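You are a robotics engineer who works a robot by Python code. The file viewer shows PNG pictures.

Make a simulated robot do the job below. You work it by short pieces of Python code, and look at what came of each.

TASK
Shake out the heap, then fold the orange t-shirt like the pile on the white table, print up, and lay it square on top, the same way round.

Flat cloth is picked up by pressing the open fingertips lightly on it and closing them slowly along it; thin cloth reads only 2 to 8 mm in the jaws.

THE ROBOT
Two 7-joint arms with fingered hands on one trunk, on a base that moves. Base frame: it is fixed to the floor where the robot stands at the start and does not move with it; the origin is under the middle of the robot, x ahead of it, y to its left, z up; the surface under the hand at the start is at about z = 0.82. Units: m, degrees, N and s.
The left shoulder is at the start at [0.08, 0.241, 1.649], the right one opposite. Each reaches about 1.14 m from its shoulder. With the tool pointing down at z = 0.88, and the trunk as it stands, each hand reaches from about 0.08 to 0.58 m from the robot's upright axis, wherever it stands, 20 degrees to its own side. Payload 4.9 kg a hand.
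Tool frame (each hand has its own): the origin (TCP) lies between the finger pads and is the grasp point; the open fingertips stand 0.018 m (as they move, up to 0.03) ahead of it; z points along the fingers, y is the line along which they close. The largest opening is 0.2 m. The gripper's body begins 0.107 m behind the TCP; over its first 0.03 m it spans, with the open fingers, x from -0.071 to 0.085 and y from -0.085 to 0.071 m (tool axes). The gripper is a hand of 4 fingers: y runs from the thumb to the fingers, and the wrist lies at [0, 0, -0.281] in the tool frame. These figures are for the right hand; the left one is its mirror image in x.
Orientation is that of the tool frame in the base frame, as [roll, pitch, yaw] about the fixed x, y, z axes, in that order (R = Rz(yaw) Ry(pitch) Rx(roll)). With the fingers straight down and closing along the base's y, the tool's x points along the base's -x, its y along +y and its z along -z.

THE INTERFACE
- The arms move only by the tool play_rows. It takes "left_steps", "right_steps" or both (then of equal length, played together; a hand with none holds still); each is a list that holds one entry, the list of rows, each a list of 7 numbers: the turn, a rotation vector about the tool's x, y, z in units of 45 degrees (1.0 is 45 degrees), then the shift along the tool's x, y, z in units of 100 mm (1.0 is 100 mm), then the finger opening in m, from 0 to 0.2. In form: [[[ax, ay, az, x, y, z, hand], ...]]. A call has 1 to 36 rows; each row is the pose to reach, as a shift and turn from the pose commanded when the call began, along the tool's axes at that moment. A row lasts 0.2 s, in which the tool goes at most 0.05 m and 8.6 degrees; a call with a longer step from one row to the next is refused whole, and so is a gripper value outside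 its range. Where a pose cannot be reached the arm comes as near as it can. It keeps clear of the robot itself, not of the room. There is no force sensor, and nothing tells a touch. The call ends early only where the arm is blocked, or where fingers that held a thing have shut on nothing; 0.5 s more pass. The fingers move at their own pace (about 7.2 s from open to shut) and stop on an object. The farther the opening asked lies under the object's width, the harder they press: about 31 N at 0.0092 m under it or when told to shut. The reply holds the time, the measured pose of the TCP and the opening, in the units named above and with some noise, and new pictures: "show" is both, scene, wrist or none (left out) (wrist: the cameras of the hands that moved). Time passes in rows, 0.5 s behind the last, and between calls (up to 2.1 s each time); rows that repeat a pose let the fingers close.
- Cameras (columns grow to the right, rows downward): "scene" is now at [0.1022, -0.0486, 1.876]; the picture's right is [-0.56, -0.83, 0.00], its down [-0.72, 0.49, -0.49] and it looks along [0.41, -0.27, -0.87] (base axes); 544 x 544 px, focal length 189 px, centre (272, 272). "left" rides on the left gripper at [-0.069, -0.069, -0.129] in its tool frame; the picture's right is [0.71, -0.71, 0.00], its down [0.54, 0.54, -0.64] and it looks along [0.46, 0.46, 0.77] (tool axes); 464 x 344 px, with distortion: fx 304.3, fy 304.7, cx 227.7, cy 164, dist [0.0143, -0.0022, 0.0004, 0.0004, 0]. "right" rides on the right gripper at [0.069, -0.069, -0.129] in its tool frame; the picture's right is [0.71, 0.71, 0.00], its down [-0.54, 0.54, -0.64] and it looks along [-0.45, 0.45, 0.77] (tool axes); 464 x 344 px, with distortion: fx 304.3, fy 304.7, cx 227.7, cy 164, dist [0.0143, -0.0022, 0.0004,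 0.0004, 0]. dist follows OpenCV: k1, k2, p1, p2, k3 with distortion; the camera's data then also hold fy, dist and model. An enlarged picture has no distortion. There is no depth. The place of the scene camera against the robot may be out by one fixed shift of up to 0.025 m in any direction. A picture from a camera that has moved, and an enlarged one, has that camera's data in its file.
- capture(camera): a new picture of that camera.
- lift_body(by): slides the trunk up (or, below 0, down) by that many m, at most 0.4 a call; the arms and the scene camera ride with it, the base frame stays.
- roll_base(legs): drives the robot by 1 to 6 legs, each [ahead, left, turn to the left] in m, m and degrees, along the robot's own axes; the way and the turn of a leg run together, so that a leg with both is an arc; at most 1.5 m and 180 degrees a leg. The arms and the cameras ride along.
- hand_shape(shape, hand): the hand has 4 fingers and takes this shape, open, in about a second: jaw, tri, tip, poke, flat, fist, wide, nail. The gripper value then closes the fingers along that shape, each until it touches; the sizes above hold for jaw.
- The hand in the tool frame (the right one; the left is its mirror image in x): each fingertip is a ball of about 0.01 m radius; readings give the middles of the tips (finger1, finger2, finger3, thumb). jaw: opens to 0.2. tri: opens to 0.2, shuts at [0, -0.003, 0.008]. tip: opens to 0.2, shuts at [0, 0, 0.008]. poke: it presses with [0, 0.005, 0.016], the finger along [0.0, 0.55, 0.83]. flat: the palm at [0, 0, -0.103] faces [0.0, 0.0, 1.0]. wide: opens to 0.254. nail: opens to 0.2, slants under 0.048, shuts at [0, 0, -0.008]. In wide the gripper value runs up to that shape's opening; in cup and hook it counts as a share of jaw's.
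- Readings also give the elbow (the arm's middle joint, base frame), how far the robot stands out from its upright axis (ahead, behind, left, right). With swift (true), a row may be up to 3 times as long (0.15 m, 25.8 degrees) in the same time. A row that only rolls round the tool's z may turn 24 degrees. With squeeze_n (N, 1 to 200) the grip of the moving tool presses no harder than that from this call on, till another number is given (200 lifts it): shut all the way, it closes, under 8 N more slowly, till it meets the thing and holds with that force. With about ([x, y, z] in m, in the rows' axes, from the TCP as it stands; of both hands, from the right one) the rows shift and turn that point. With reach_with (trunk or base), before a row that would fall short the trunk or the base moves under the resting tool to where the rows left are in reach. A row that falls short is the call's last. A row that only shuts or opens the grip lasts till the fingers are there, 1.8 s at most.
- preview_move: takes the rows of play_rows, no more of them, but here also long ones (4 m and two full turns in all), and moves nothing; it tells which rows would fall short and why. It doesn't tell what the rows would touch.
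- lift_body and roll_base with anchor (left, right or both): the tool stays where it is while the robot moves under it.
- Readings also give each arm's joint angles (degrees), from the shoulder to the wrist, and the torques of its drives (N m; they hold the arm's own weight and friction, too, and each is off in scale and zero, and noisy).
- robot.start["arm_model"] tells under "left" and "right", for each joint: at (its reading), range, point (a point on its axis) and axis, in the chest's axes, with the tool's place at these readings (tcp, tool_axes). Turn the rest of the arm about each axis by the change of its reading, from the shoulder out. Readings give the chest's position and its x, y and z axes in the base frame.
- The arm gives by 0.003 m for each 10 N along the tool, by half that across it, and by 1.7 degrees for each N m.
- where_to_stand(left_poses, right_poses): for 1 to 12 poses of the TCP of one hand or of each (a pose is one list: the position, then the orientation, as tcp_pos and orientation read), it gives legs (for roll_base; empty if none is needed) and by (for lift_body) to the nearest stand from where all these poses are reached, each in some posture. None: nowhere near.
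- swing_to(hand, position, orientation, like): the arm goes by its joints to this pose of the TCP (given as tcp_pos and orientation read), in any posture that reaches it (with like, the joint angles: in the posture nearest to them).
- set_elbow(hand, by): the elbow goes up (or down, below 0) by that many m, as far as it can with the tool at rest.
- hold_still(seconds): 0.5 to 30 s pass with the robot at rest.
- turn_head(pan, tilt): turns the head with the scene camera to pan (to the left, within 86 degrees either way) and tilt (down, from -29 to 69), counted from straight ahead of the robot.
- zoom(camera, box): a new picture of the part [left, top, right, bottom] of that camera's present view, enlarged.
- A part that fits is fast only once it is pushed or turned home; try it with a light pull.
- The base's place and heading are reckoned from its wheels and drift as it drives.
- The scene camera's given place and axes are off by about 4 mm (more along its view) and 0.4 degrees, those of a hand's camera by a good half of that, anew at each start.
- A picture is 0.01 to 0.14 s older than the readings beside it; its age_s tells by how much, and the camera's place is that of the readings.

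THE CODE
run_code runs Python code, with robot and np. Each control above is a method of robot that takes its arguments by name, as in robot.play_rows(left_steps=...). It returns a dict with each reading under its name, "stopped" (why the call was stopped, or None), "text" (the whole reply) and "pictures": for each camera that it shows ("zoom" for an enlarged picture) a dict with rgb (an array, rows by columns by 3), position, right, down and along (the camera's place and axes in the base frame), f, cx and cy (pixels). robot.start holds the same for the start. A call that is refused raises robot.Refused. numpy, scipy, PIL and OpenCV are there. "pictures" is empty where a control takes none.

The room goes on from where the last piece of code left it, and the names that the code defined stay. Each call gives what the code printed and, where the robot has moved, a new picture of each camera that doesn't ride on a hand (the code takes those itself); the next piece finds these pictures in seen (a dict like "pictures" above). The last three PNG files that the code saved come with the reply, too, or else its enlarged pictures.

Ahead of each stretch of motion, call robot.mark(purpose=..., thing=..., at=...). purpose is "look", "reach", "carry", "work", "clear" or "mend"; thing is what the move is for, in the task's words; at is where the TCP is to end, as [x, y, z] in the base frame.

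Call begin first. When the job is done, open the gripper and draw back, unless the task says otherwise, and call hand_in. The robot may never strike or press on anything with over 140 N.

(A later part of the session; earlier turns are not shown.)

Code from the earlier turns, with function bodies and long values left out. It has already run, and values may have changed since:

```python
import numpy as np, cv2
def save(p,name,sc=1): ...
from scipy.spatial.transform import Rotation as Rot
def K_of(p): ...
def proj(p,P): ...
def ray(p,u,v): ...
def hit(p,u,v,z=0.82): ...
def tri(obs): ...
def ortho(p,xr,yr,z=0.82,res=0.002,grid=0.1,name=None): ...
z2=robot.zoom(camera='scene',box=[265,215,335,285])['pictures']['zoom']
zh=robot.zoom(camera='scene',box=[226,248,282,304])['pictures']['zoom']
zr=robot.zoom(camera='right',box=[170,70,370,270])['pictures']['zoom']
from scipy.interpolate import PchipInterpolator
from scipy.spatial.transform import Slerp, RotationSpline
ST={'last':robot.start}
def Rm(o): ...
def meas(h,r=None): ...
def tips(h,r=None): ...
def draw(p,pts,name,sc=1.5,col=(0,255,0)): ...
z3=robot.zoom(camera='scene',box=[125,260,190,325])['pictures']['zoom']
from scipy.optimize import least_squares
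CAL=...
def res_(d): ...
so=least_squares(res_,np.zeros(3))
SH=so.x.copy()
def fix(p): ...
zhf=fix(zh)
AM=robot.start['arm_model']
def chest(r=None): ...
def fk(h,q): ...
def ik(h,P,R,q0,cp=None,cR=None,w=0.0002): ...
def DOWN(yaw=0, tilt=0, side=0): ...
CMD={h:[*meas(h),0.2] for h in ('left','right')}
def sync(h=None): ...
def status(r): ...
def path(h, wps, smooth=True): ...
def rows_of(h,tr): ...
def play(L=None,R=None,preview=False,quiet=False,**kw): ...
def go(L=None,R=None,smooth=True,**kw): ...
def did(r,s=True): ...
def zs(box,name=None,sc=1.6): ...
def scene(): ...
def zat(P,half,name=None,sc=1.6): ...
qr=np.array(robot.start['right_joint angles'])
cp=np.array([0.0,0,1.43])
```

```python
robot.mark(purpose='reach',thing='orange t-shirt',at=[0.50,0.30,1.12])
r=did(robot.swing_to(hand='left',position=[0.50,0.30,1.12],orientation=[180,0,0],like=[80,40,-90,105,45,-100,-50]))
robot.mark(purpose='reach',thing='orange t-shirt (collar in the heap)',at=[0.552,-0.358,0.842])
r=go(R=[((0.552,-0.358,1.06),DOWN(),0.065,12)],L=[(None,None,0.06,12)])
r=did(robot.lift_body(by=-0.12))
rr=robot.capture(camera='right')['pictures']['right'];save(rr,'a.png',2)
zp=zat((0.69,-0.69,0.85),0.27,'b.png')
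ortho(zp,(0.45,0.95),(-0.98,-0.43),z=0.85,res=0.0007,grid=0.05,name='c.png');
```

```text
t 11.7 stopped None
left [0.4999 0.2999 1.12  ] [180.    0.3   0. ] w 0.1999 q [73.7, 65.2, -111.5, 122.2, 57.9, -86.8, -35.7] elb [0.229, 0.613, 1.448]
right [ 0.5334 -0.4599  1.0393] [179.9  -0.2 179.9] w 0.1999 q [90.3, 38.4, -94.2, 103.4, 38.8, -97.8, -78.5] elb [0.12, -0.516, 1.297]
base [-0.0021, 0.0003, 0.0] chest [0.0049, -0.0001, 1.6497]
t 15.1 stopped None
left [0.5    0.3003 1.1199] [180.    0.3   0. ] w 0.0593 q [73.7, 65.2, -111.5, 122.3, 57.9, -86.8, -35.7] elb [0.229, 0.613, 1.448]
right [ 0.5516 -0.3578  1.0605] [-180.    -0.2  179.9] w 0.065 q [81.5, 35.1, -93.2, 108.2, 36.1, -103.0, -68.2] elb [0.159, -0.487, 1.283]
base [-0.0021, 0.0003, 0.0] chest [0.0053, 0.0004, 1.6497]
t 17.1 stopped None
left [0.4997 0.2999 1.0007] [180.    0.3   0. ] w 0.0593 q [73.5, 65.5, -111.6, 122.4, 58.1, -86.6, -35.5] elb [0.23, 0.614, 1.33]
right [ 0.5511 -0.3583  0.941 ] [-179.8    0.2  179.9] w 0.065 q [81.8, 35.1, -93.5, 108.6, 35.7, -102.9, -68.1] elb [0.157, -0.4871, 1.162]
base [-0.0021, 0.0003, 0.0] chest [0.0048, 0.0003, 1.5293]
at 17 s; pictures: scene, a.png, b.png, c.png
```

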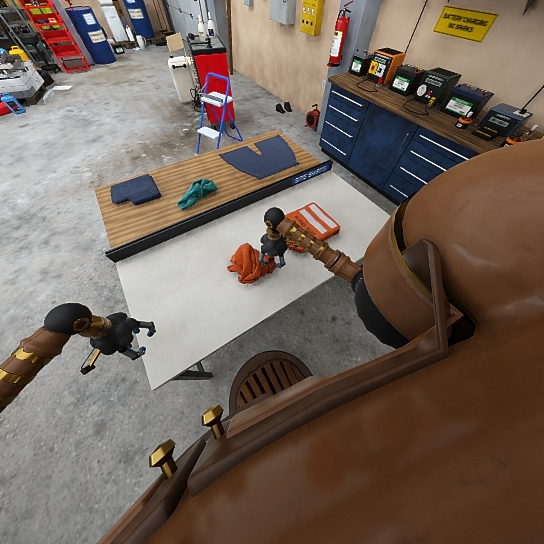

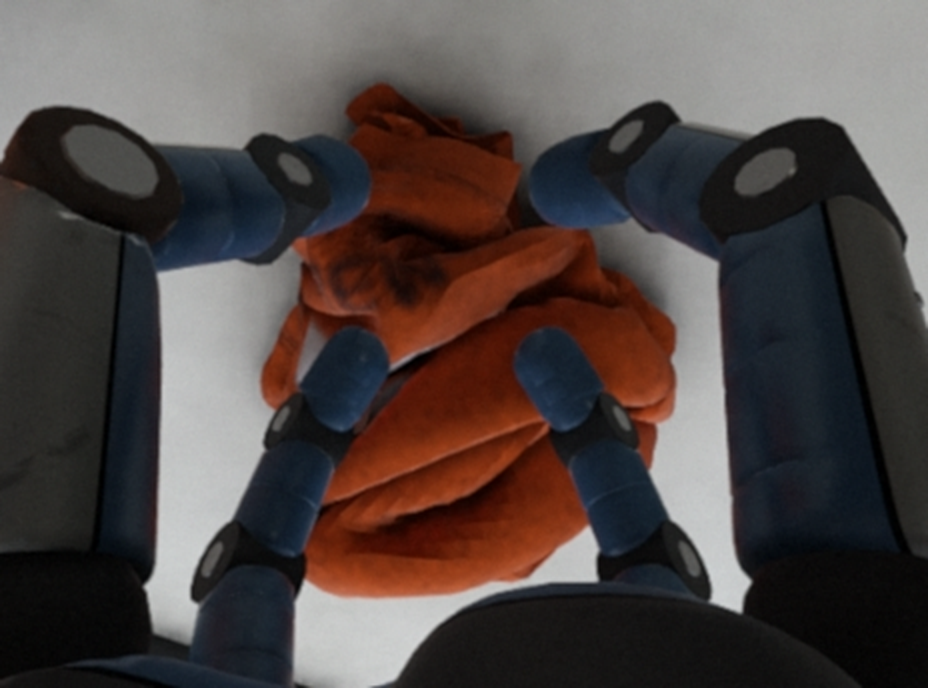

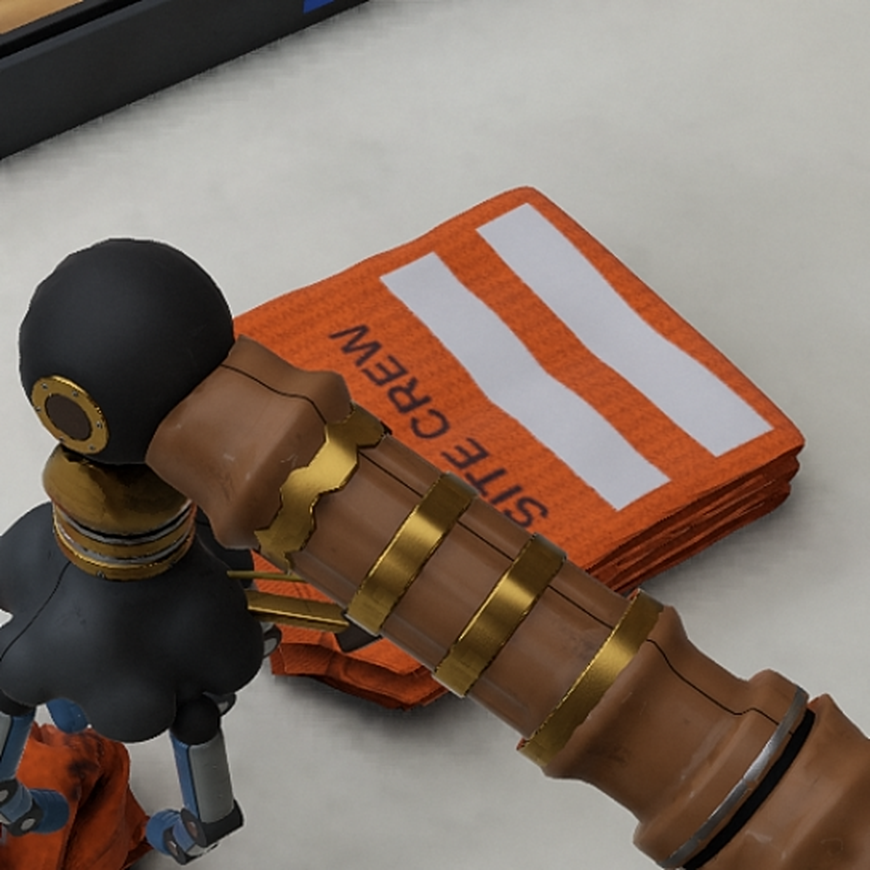

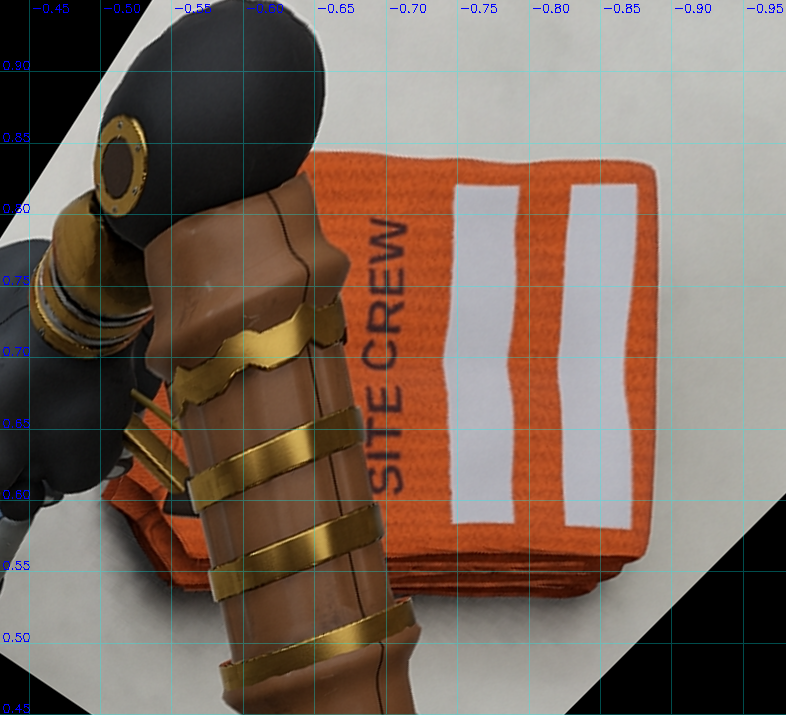

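```python
robot.mark(purpose='reach',thing='orange t-shirt (collar in the heap)',at=[0.550,-0.358,0.842])
r=go(R=[((0.550,-0.358,0.87),None,None,3),((0.550,-0.358,0.842),None,None,4),(None,None,0.0,3)])
print(r['right_fingertips'],r['right_joint torques'])
rr=robot.capture(camera='right')['pictures']['right'];save(rr,'a.png',2)
```

```text
t 22.2 stopped None
left [0.4996 0.3002 1.0001] [179.9   0.3   0. ] w 0.0593 q [73.5, 65.5, -111.6, 122.2, 58.1, -86.6, -35.5] elb [0.231, 0.614, 1.33]
right [ 0.5499 -0.3569  0.8435] [-179.8    0.4  179.9] w 0.0029 q [83.8, 32.0, -99.4, 98.1, 31.3, -91.5, -71.5] elb [0.146, -0.467, 1.147]
base [-0.0021, 0.0003, 0.0] chest [0.0041, 0.0008, 1.5293]
[[0.005, 0.0025, 0.0113], [-0.0031, 0.0195, 0.0099], [-0.0257, -0.0012, 0.0031], [-0.0005, -0.0089, 0.0094]] [-0.66, 14.66, 8.6, 8.21, -0.17, -0.31, -0.29]
at 22 s; pictures: scene, a.png
```

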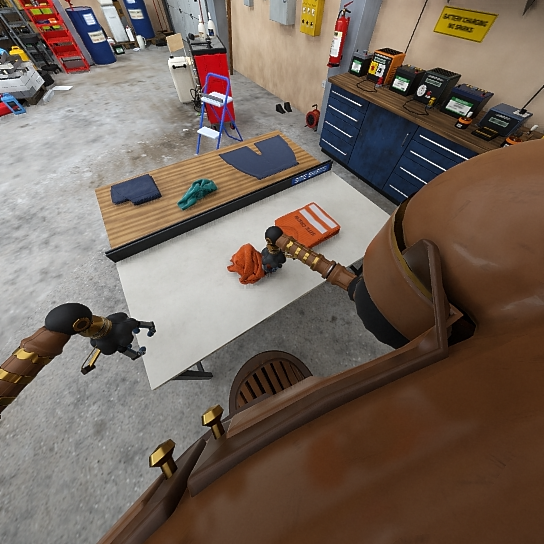

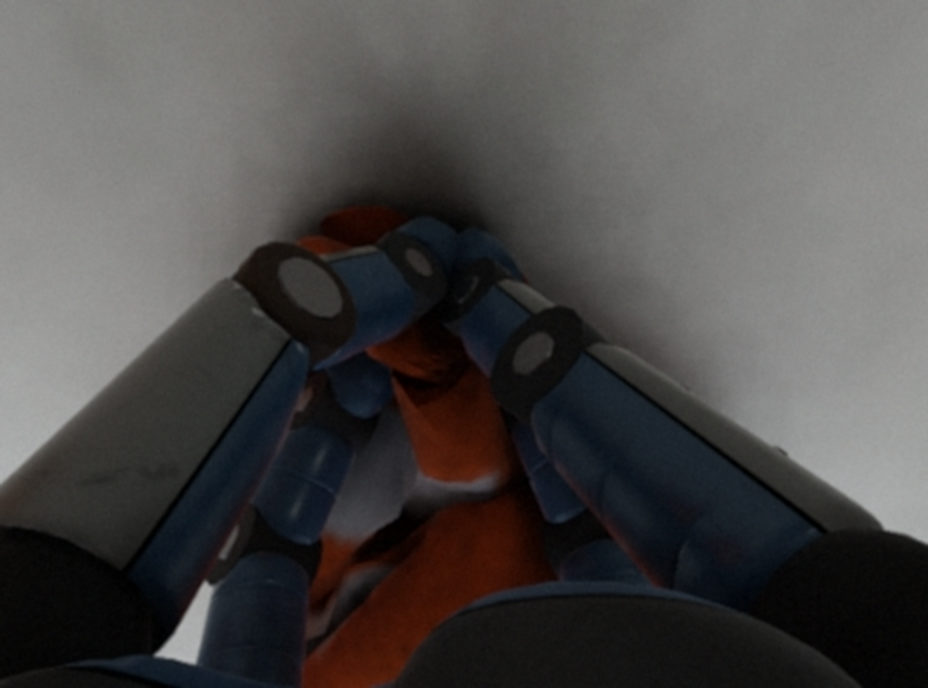

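```python
zpA=zat((0.69,-0.69,0.85),0.24)
robot.mark(purpose='work',thing='shake out the orange t-shirt',at=[0.62,-0.14,1.64])
r=go(R=[((0.56,-0.34,0.95),DOWN(),None,5),((0.61,-0.22,1.30),DOWN(0,28),None,10),((0.62,-0.14,1.64),DOWN(0,60),None,10)])
print(r['right_fingertips'])
zpB=zat((0.69,-0.69,0.85),0.24,'a.png')
zsh=zat((0.62,-0.14,1.35),0.45,'b.png')
rl=robot.capture(camera='left')['pictures']['left']
rr=robot.capture(camera='right')['pictures']['right'];save(rr,'c.png',2)
```

```text
t 30.3 stopped None
left [0.4997 0.3003 1.    ] [179.9   0.3   0. ] w 0.0593 q [73.6, 65.5, -111.7, 122.4, 58.1, -86.5, -35.4] elb [0.23, 0.614, 1.33]
right [ 0.6202 -0.141   1.6401] [179.8  59.7 179.9] w 0.0025 q [49.9, 105.9, -53.3, 136.2, 66.9, -100.4, -7.2] elb [0.378, -0.543, 1.676]
base [-0.0021, 0.0003, 0.0] chest [0.0055, 0.0009, 1.5292]
[[0.005, 0.0025, 0.0113], [-0.0041, 0.0172, 0.0098], [-0.0236, -0.0008, 0.0022], [-0.0005, -0.0089, 0.0094]]
at 31 s; pictures: scene, a.png, b.png, c.png
```

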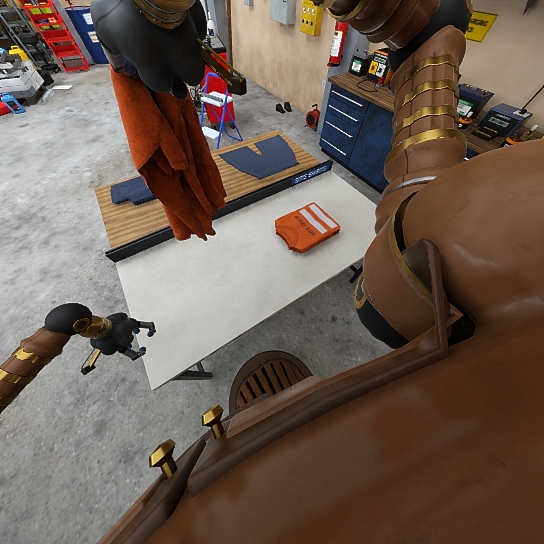

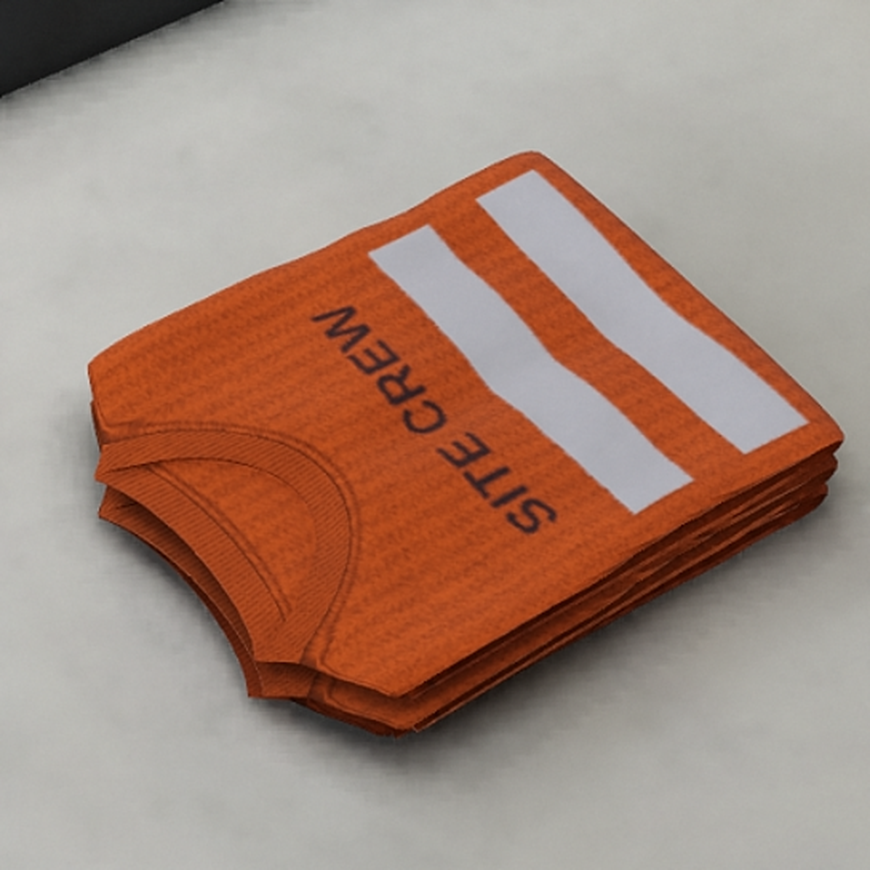

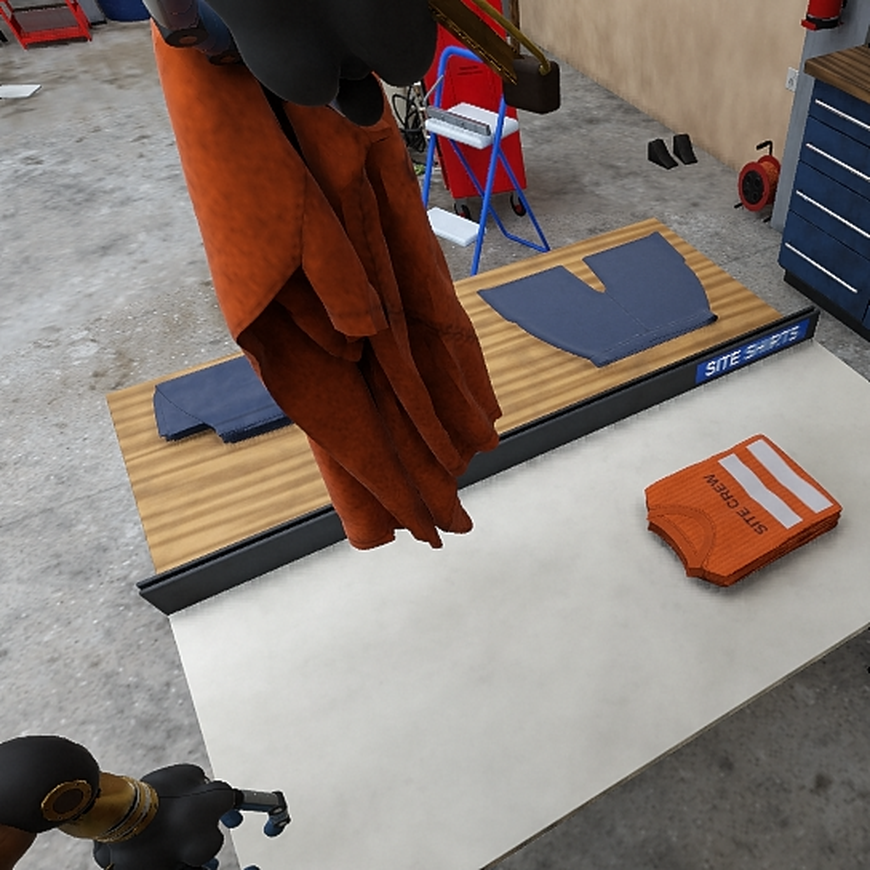

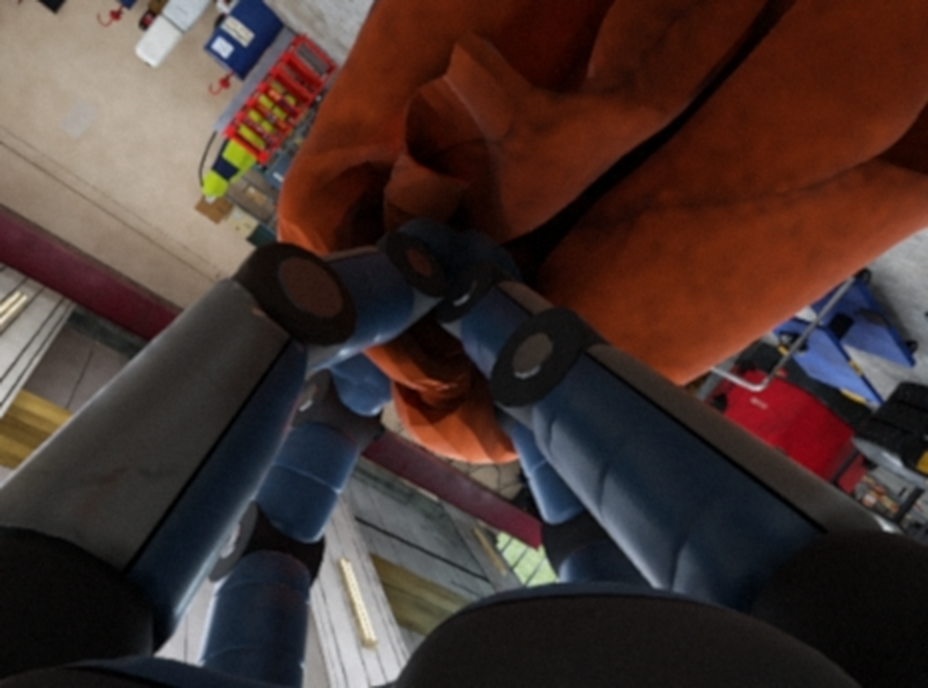

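```python
za=zs([90,40,250,200],'a.png',1.7)
zb=zs([130,130,250,250],'b.png',1.7)
zc=zs([300,220,345,265],'c.png',1.7)
d=ray(zsh,400/1.6,545/1.6);o=zsh['position']
for x in (0.55,0.6,0.65): print(o+d*(x-o[0])/d[0])
# pile top corners: start view vs. now
print(tri([(fix(z2),107/1.5,218/1.5),(zpB,90/1.6,365/1.6)]))
print(tri([(fix(z2),262/1.5,503/1.5),(zpB,257/1.6,660/1.6)]))
rr0=robot.start
print(tri([(fix(z2),262/1.5,503/1.5),(zpB,257/1.6,660/1.6),(zp if False else r0p,610/2,243/2)]) if 'r0p' in globals() else '')
```

```text
[ 0.55       -0.05606964  1.30441589]
[ 0.6        -0.05689783  1.25294288]
[ 0.65       -0.05772603  1.20146987]
(array([ 0.81270874, -0.54484769,  0.88176238]), [np.float64(0.00047997593602547615), np.float64(0.0004799759360254779)])
(array([ 0.60755412, -0.50713738,  0.87051467]), [np.float64(0.00047767129261804903), np.float64(0.0004776712926179614)])
at 34 s; pictures: a.png, b.png, c.png
```

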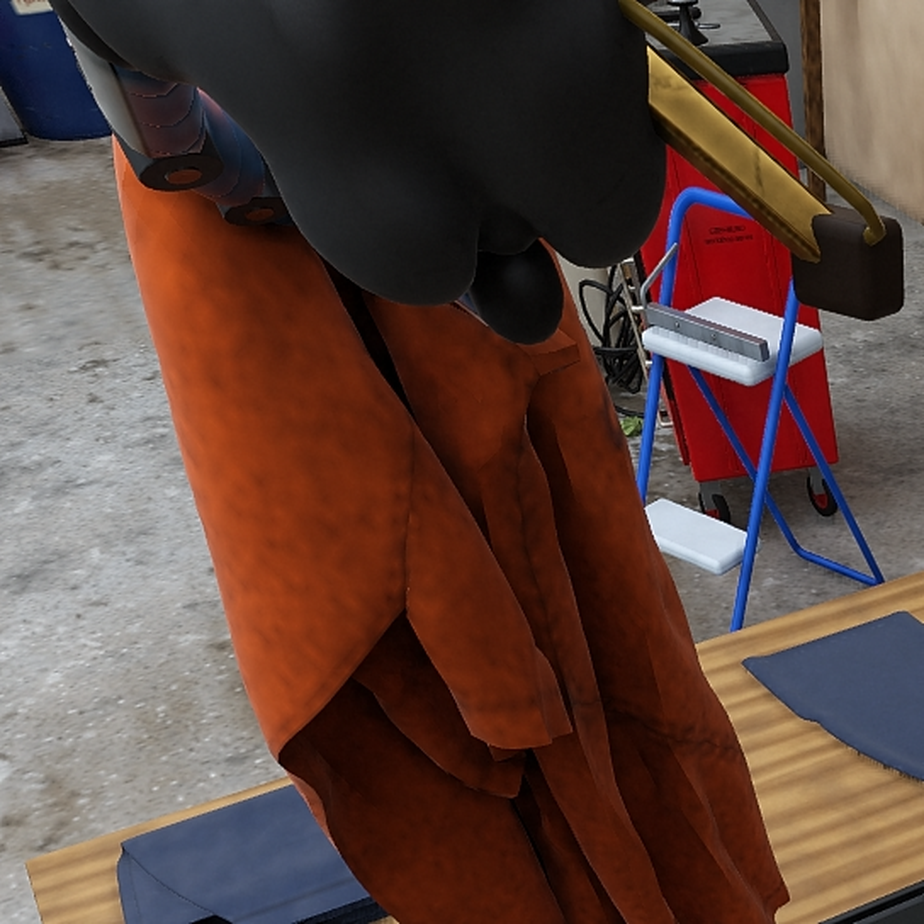

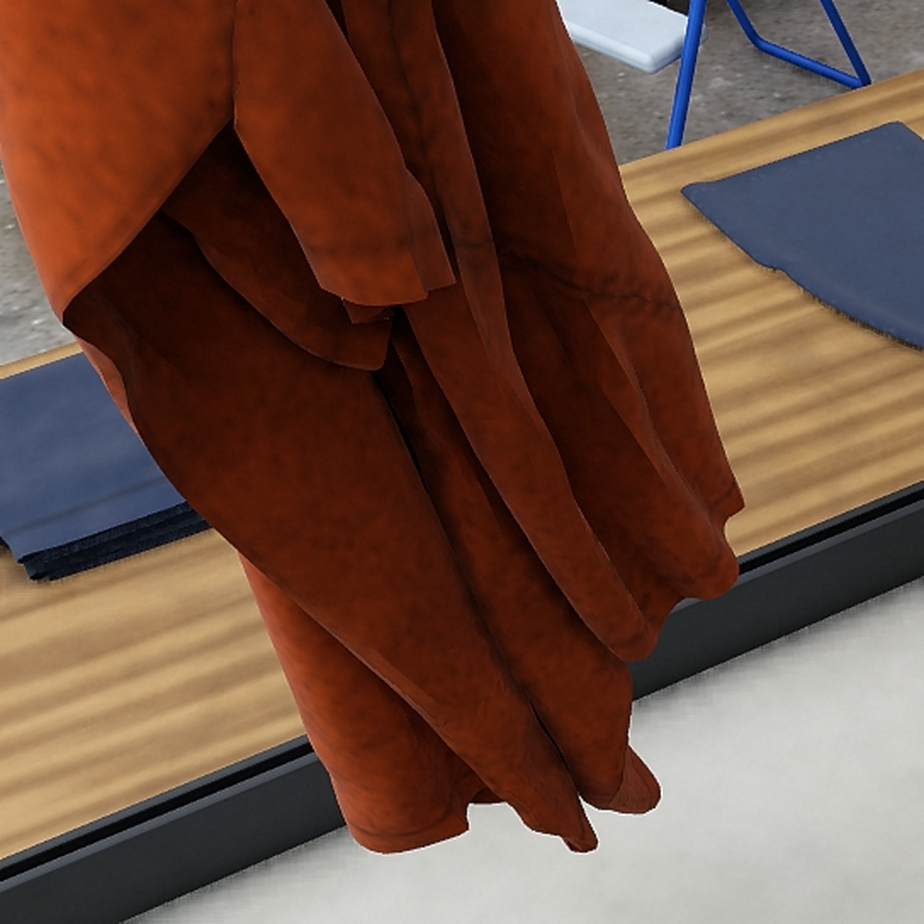

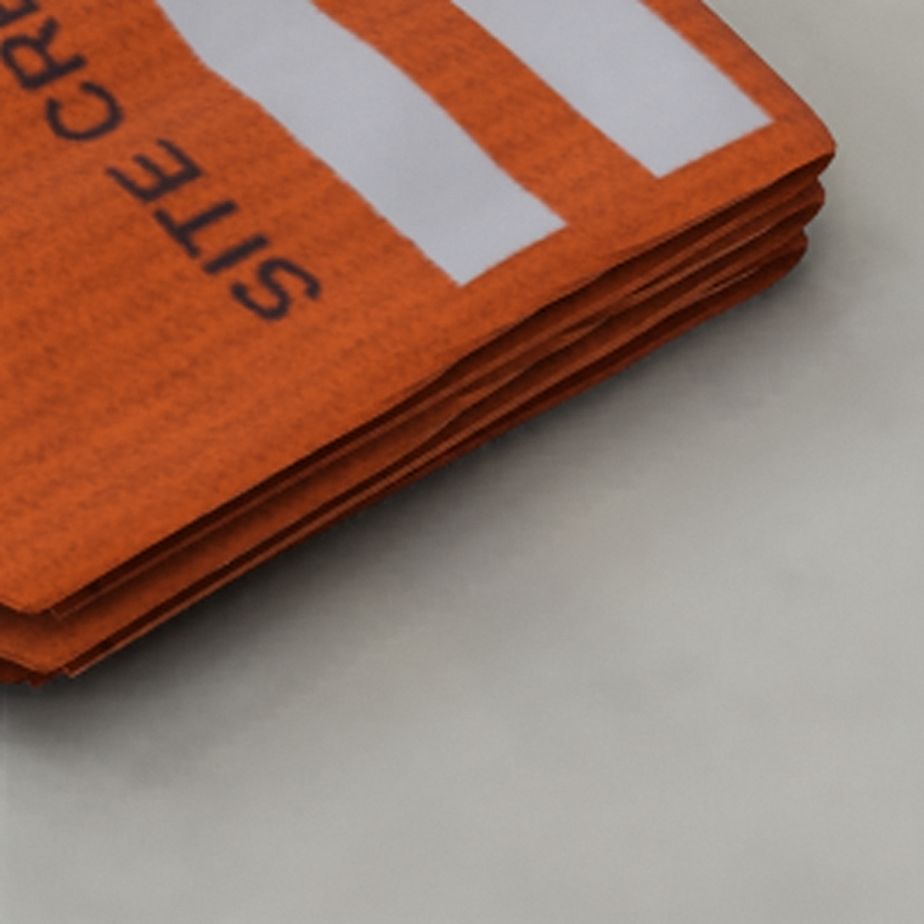

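```python
robot.mark(purpose='work',thing='shake out the orange t-shirt',at=[0.62,-0.14,1.62])
p=np.array([0.62,-0.14,1.64]);R0=DOWN(0,60)
seq=[(0.0,0,-0.13),(0,0,-0.13),(0.02,0,0.0),(0,0,-0.14),(0,0,-0.14),(0.02,0,0.0),(0,0,-0.14),(0,0,-0.14),(0.02,0,-0.01),(0,0,-0.08),(0,0,-0.08)]
r=play(R=[(p+np.array(d),R0,0.0) for d in seq],swift=True)
zsh=zat((0.62,-0.14,1.25),0.42,'a.png')
lay=[((0.52,-0.10,1.42),DOWN(0,35),None,6),((0.56,-0.10,1.27),DOWN(0,25),None,5),((0.72,-0.10,1.06),DOWN(0,25),None,7),((0.88,-0.10,0.88),DOWN(0,30),None,8)]
go(R=lay,preview=True);
```

```text
t 37.6 stopped None
left [0.5001 0.2999 0.9999] [ 1.799e+02  3.000e-01 -1.000e-01] w 0.0593 q [73.5, 65.5, -111.6, 122.4, 58.1, -86.5, -35.4] elb [0.23, 0.614, 1.33]
right [ 0.6219 -0.1411  1.5597] [179.8  59.7 179.9] w 0.0023 q [50.2, 101.5, -62.8, 142.8, 58.2, -99.1, -2.1] elb [0.386, -0.551, 1.637]
base [-0.0021, 0.0003, 0.0] chest [0.0059, 0.0005, 1.529]
every row is in reach
right fingertips at the last pose, as now bent (base frame): [[0.881, -0.096, 0.869], [0.887, -0.081, 0.874], [0.901, -0.1, 0.89], [0.884, -0.107, 0.871]]
at 38 s; pictures: scene, a.png
```

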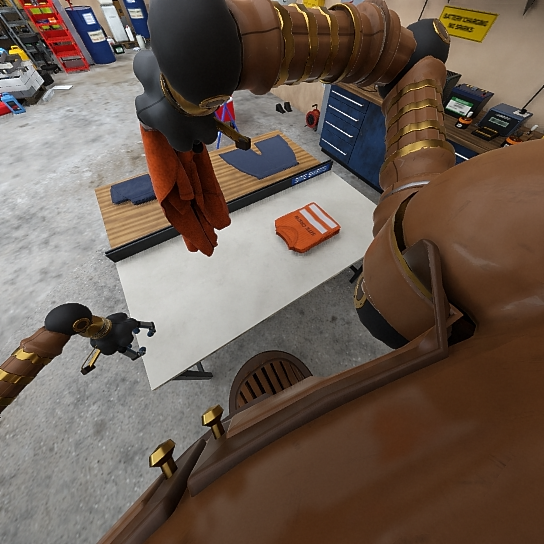

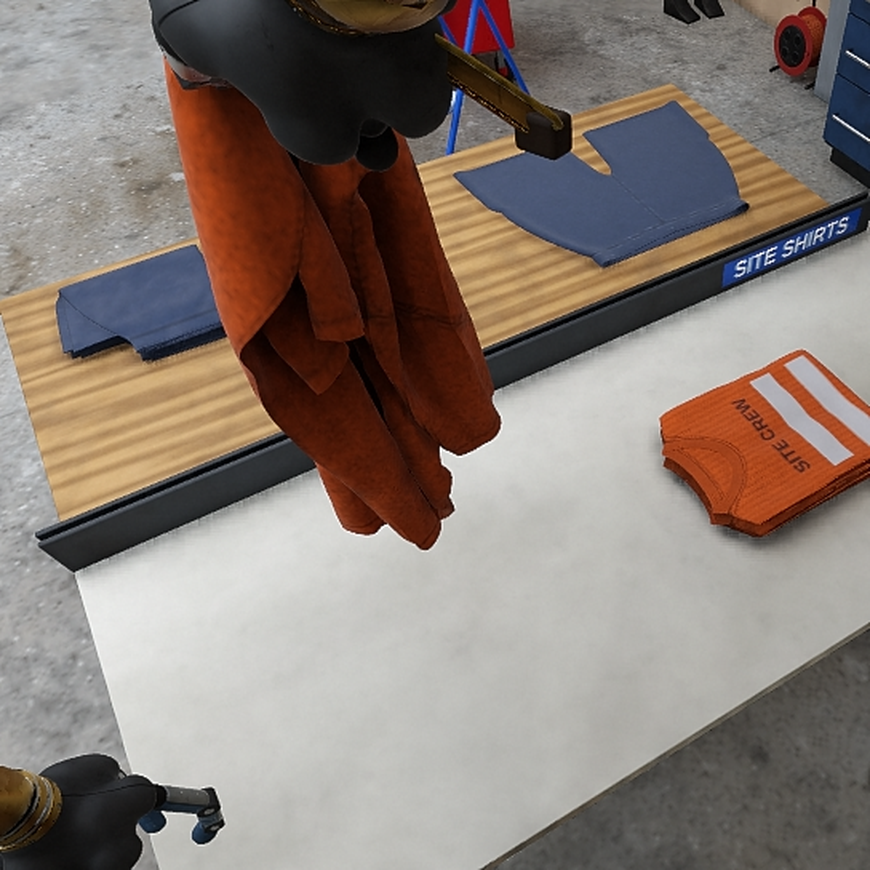

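```python
d=ray(zsh,425/1.6,548/1.6);o=zsh['position']
for x in (0.6,0.65,0.7): print(o+d*(x-o[0])/d[0])
robot.mark(purpose='work',thing='spread the orange t-shirt',at=[0.88,-0.10,0.875])
lay=[((0.50,-0.10,1.44),DOWN(0,35),None,6),((0.55,-0.10,1.28),DOWN(0,25),None,5),((0.72,-0.10,1.06),DOWN(0,25),None,8),((0.88,-0.10,0.875),DOWN(0,30),None,8)]
r=go(R=lay)
zsh=zat((0.68,-0.1,0.84),0.33,'a.png')
rr=robot.capture(camera='right')['pictures']['right'];save(rr,'b.png',2)
```

```text
[ 0.6        -0.08507097  1.12807753]
[ 0.65       -0.08875941  1.0637922 ]
[ 0.7        -0.09244784  0.99950687]
!! short time: 39.8
left_tcp_pos: [0.4998, 0.3003, 1.0]
left_orientation: [179.9, 0.3, 0.0]
left_width: 0.0593
left_shape: jaw
left_fingertips: [[-0.0385, -0.0001, 0.009], [-0.0003, 0.0389, 0.0079], [0.0382, 0.0001, 0.0076], [0.0002, -0.04, 0.008]]
left_joint angles: [73.5, 65.5, -111.6, 122.4, 58.1, -86.6, -35.4]
left_joint torques: [2.22, 22.73, 13.24, 4.31, -0.48, -0.25, -0.19]
left_elbow: [0.23, 0.614, 1.33]
right_tcp_pos: [0.5346, -0.1123, 1.5093]
right_orientation: [-179.9, 47.1, -179.8]
right_width: 0.0025
right_shape: jaw
right_fingertips: [[0.0037, 0.0033, 0.0103], [-0.0043, 0.018, 0.009], [-0.0231, -0.0008, 0.0015], [-0.0005, -0.0089, 0.0094]]
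right_joint angles: [45.9, 106.4, -61.3, 147.2, 76.3, -101.9, 10.1]
right_joint torques: [-0.42, 22.06, 12.32, -6.06, -2.06, -0.67, -0.24]
right_elbow: [0.401, -0.52, 1.674]
right hand out of reach, approached as far as the arm can: row 4 (row 4: joint 4 at its end (1 is at the shoulder); short by 0.03 m and 4.0 degrees)
right joints allow a turn about the tool's z of: [160.0, -160.0]
trunk travel left (down, up): [-0.547, 0.293]
robot x, y, heading: [-0.0021, 0.0003, 0.0]
stands out: [0.59, 0.3, 0.7, 0.6]
chest position: [0.0055, 0.0009, 1.5289]
chest axes: [[1.0, 0.0, -0.0036], [0.0, 1.0, -0.0006], [0.0036, 0.0006, 1.0]]
head pan, tilt: [-34.0, 60.5]
t 39.8 stopped None
left [0.4998 0.3003 1.    ] [179.9   0.3   0. ] w 0.0593 q [73.5, 65.5, -111.6, 122.4, 58.1, -86.6, -35.4] elb [0.23, 0.614, 1.33]
right [ 0.5346 -0.1123  1.5093] [-179.9   47.1 -179.8] w 0.0025 q [45.9, 106.4, -61.3, 147.2, 76.3, -101.9, 10.1] elb [0.401, -0.52, 1.674]
base [-0.0021, 0.0003, 0.0] chest [0.0055, 0.0009, 1.5289]
at 40 s; pictures: scene, a.png, b.png
```

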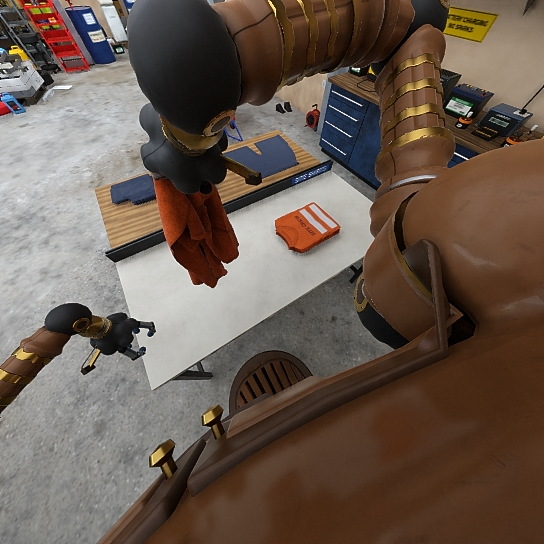

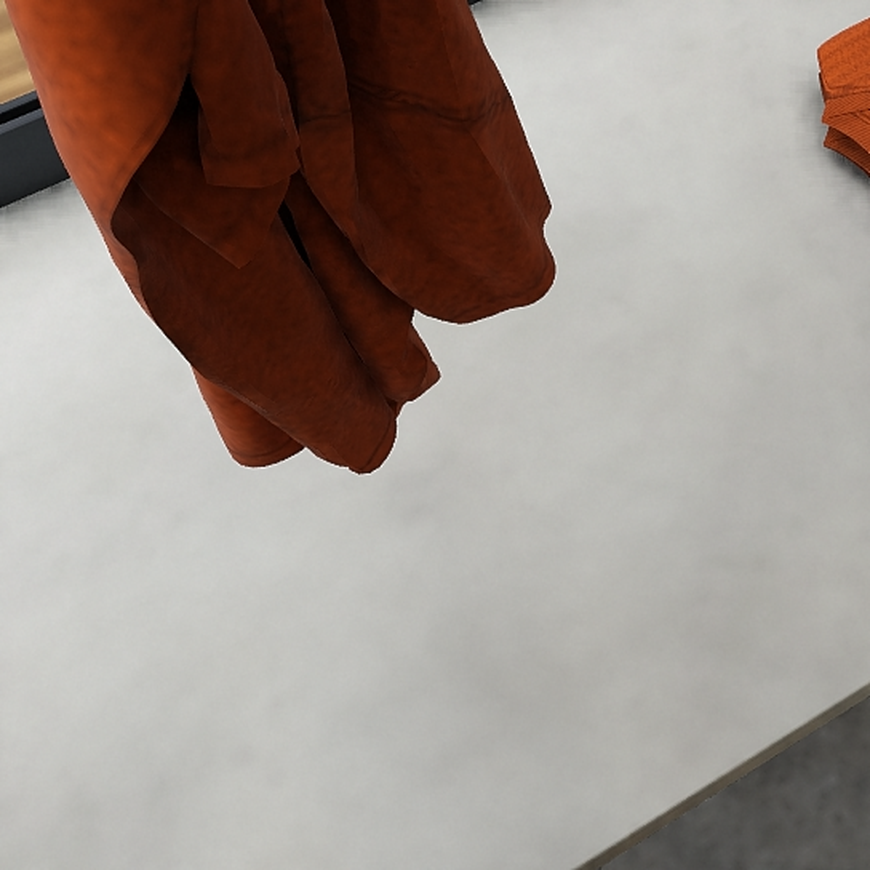

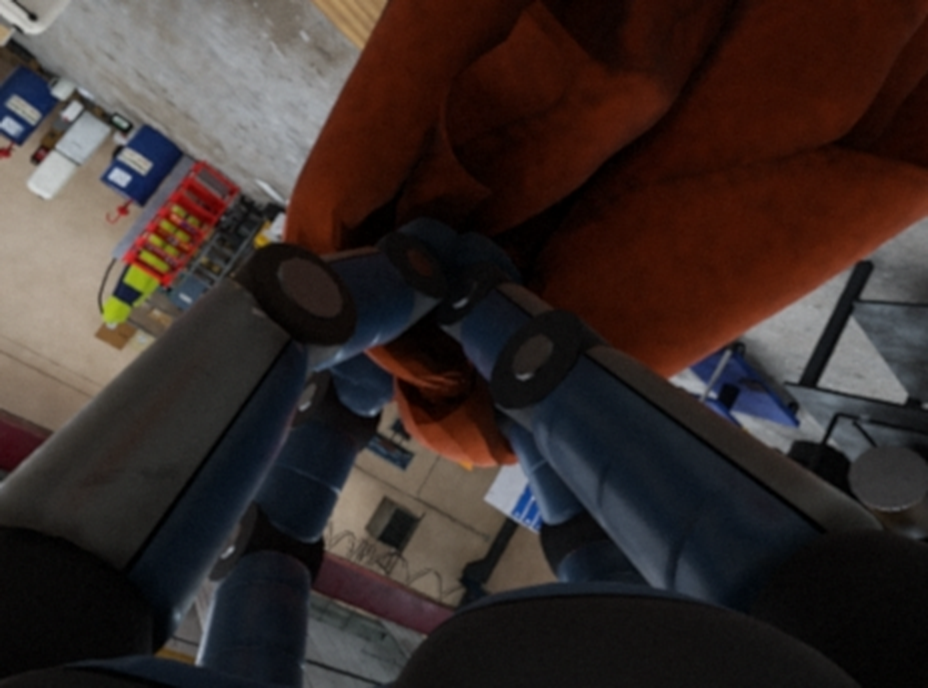

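```python
def ok(L=None,R=None,smooth=True):
    r=go(L,R,smooth,preview=True);return r['text'].startswith('every row is in reach')
lay=[((0.54,-0.10,1.40),DOWN(0,30),None,4),((0.57,-0.10,1.27),DOWN(0,22),None,4),((0.72,-0.10,1.06),DOWN(0,25),None,8),((0.88,-0.10,0.875),DOWN(0,30),None,8)]
if ok(R=lay):
    r=go(R=lay)
    zsh=zat((0.68,-0.1,0.84),0.33,'a.png')
    rr=robot.capture(camera='right')['pictures']['right'];save(rr,'b.png',2)
```

```text
every row is in reach
right fingertips at the last pose, as now bent (base frame): [[0.882, -0.097, 0.865], [0.888, -0.082, 0.87], [0.901, -0.101, 0.885], [0.885, -0.108, 0.867]]
t 47.8 stopped None
left [0.4999 0.3009 0.9998] [ 1.799e+02  3.000e-01 -1.000e-01] w 0.0593 q [73.7, 65.5, -111.7, 122.5, 58.0, -86.5, -35.4] elb [0.23, 0.615, 1.33]
right [ 0.8796 -0.1001  0.8755] [-180.    29.9  179.7] w 0.0027 q [20.3, 65.0, -110.0, 60.8, 43.5, -45.4, -21.3] elb [0.468, -0.343, 1.328]
base [-0.0021, 0.0003, 0.0] chest [0.0068, 0.0017, 1.5294]
at 48 s; pictures: scene, a.png, b.png
```

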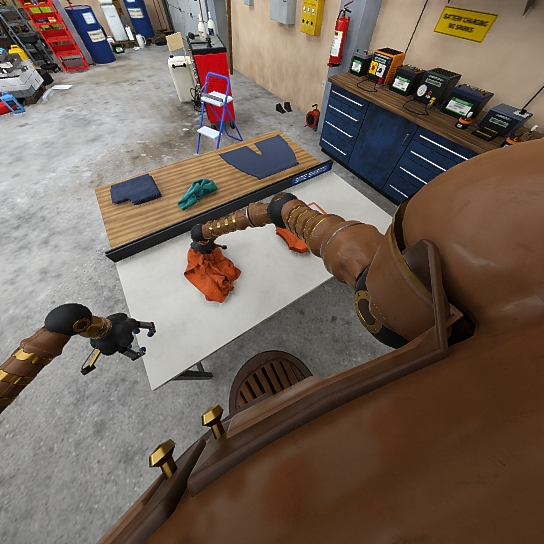

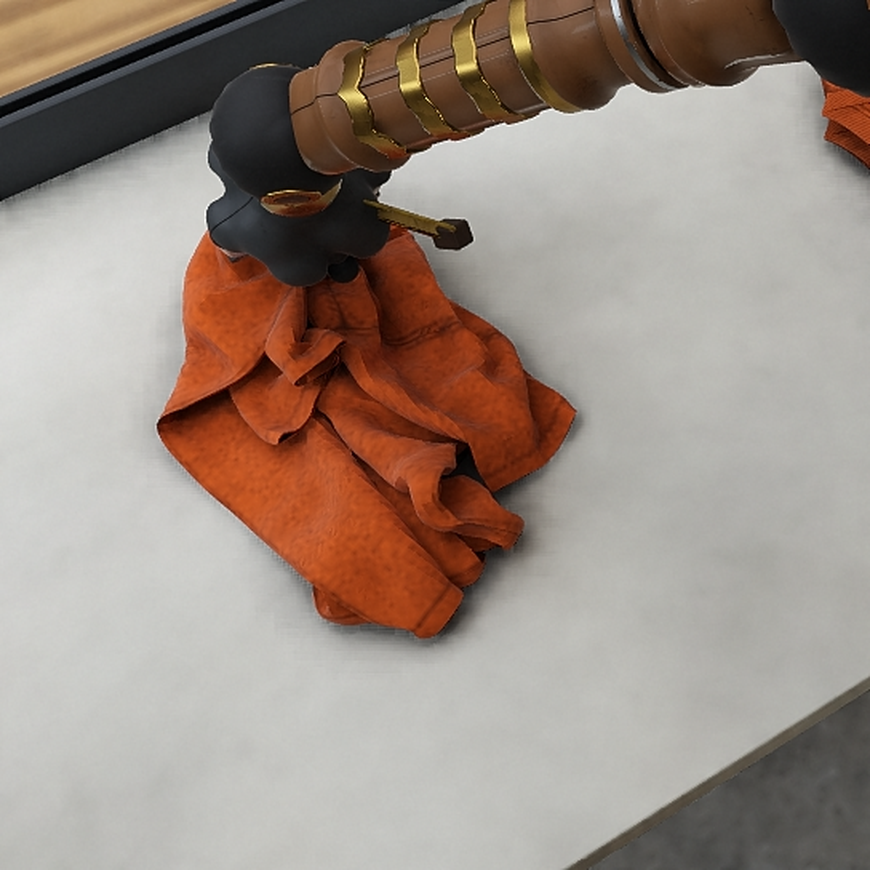

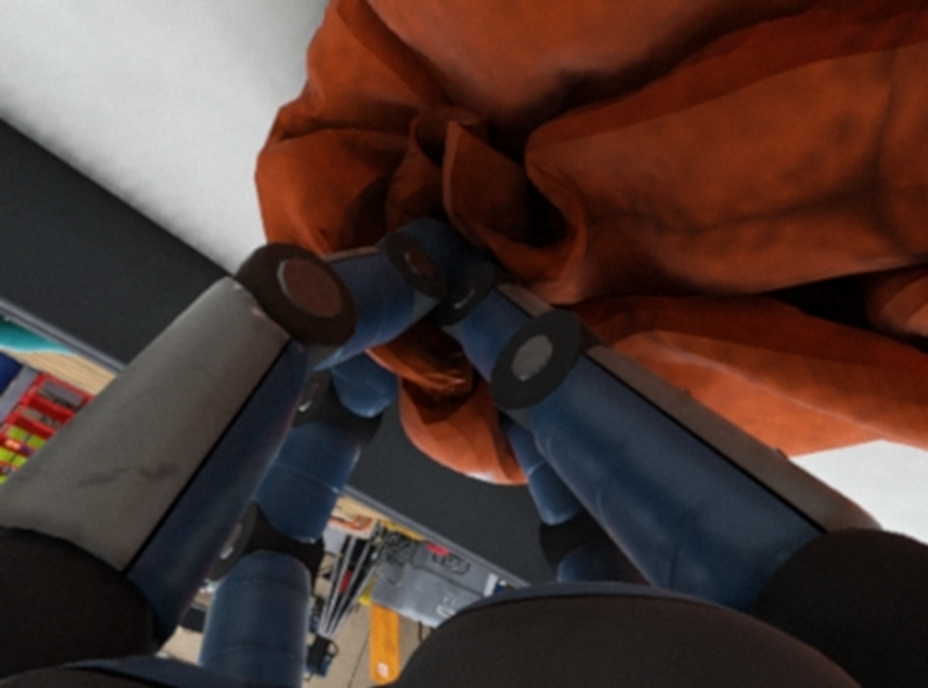

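```python
za=zat((0.76,-0.08,0.85),0.17,'a.png',1.8)
zb=zat((0.68,-0.1,0.84),0.26)
ortho(zb,(0.42,0.98),(-0.36,0.16),z=0.84,res=0.0006,grid=0.05,name='b.png')
zc=zat((0.60,-0.1,0.84),0.15,'c.png',1.8)
status(ST['last'])
```

```text
t 47.8 stopped None
left [0.4999 0.3009 0.9998] [ 1.799e+02  3.000e-01 -1.000e-01] w 0.0593 q [73.7, 65.5, -111.7, 122.5, 58.0, -86.5, -35.4] elb [0.23, 0.615, 1.33]
right [ 0.8796 -0.1001  0.8755] [-180.    29.9  179.7] w 0.0027 q [20.3, 65.0, -110.0, 60.8, 43.5, -45.4, -21.3] elb [0.468, -0.343, 1.328]
base [-0.0021, 0.0003, 0.0] chest [0.0068, 0.0017, 1.5294]
at 50 s; pictures: a.png, b.png, c.png
```

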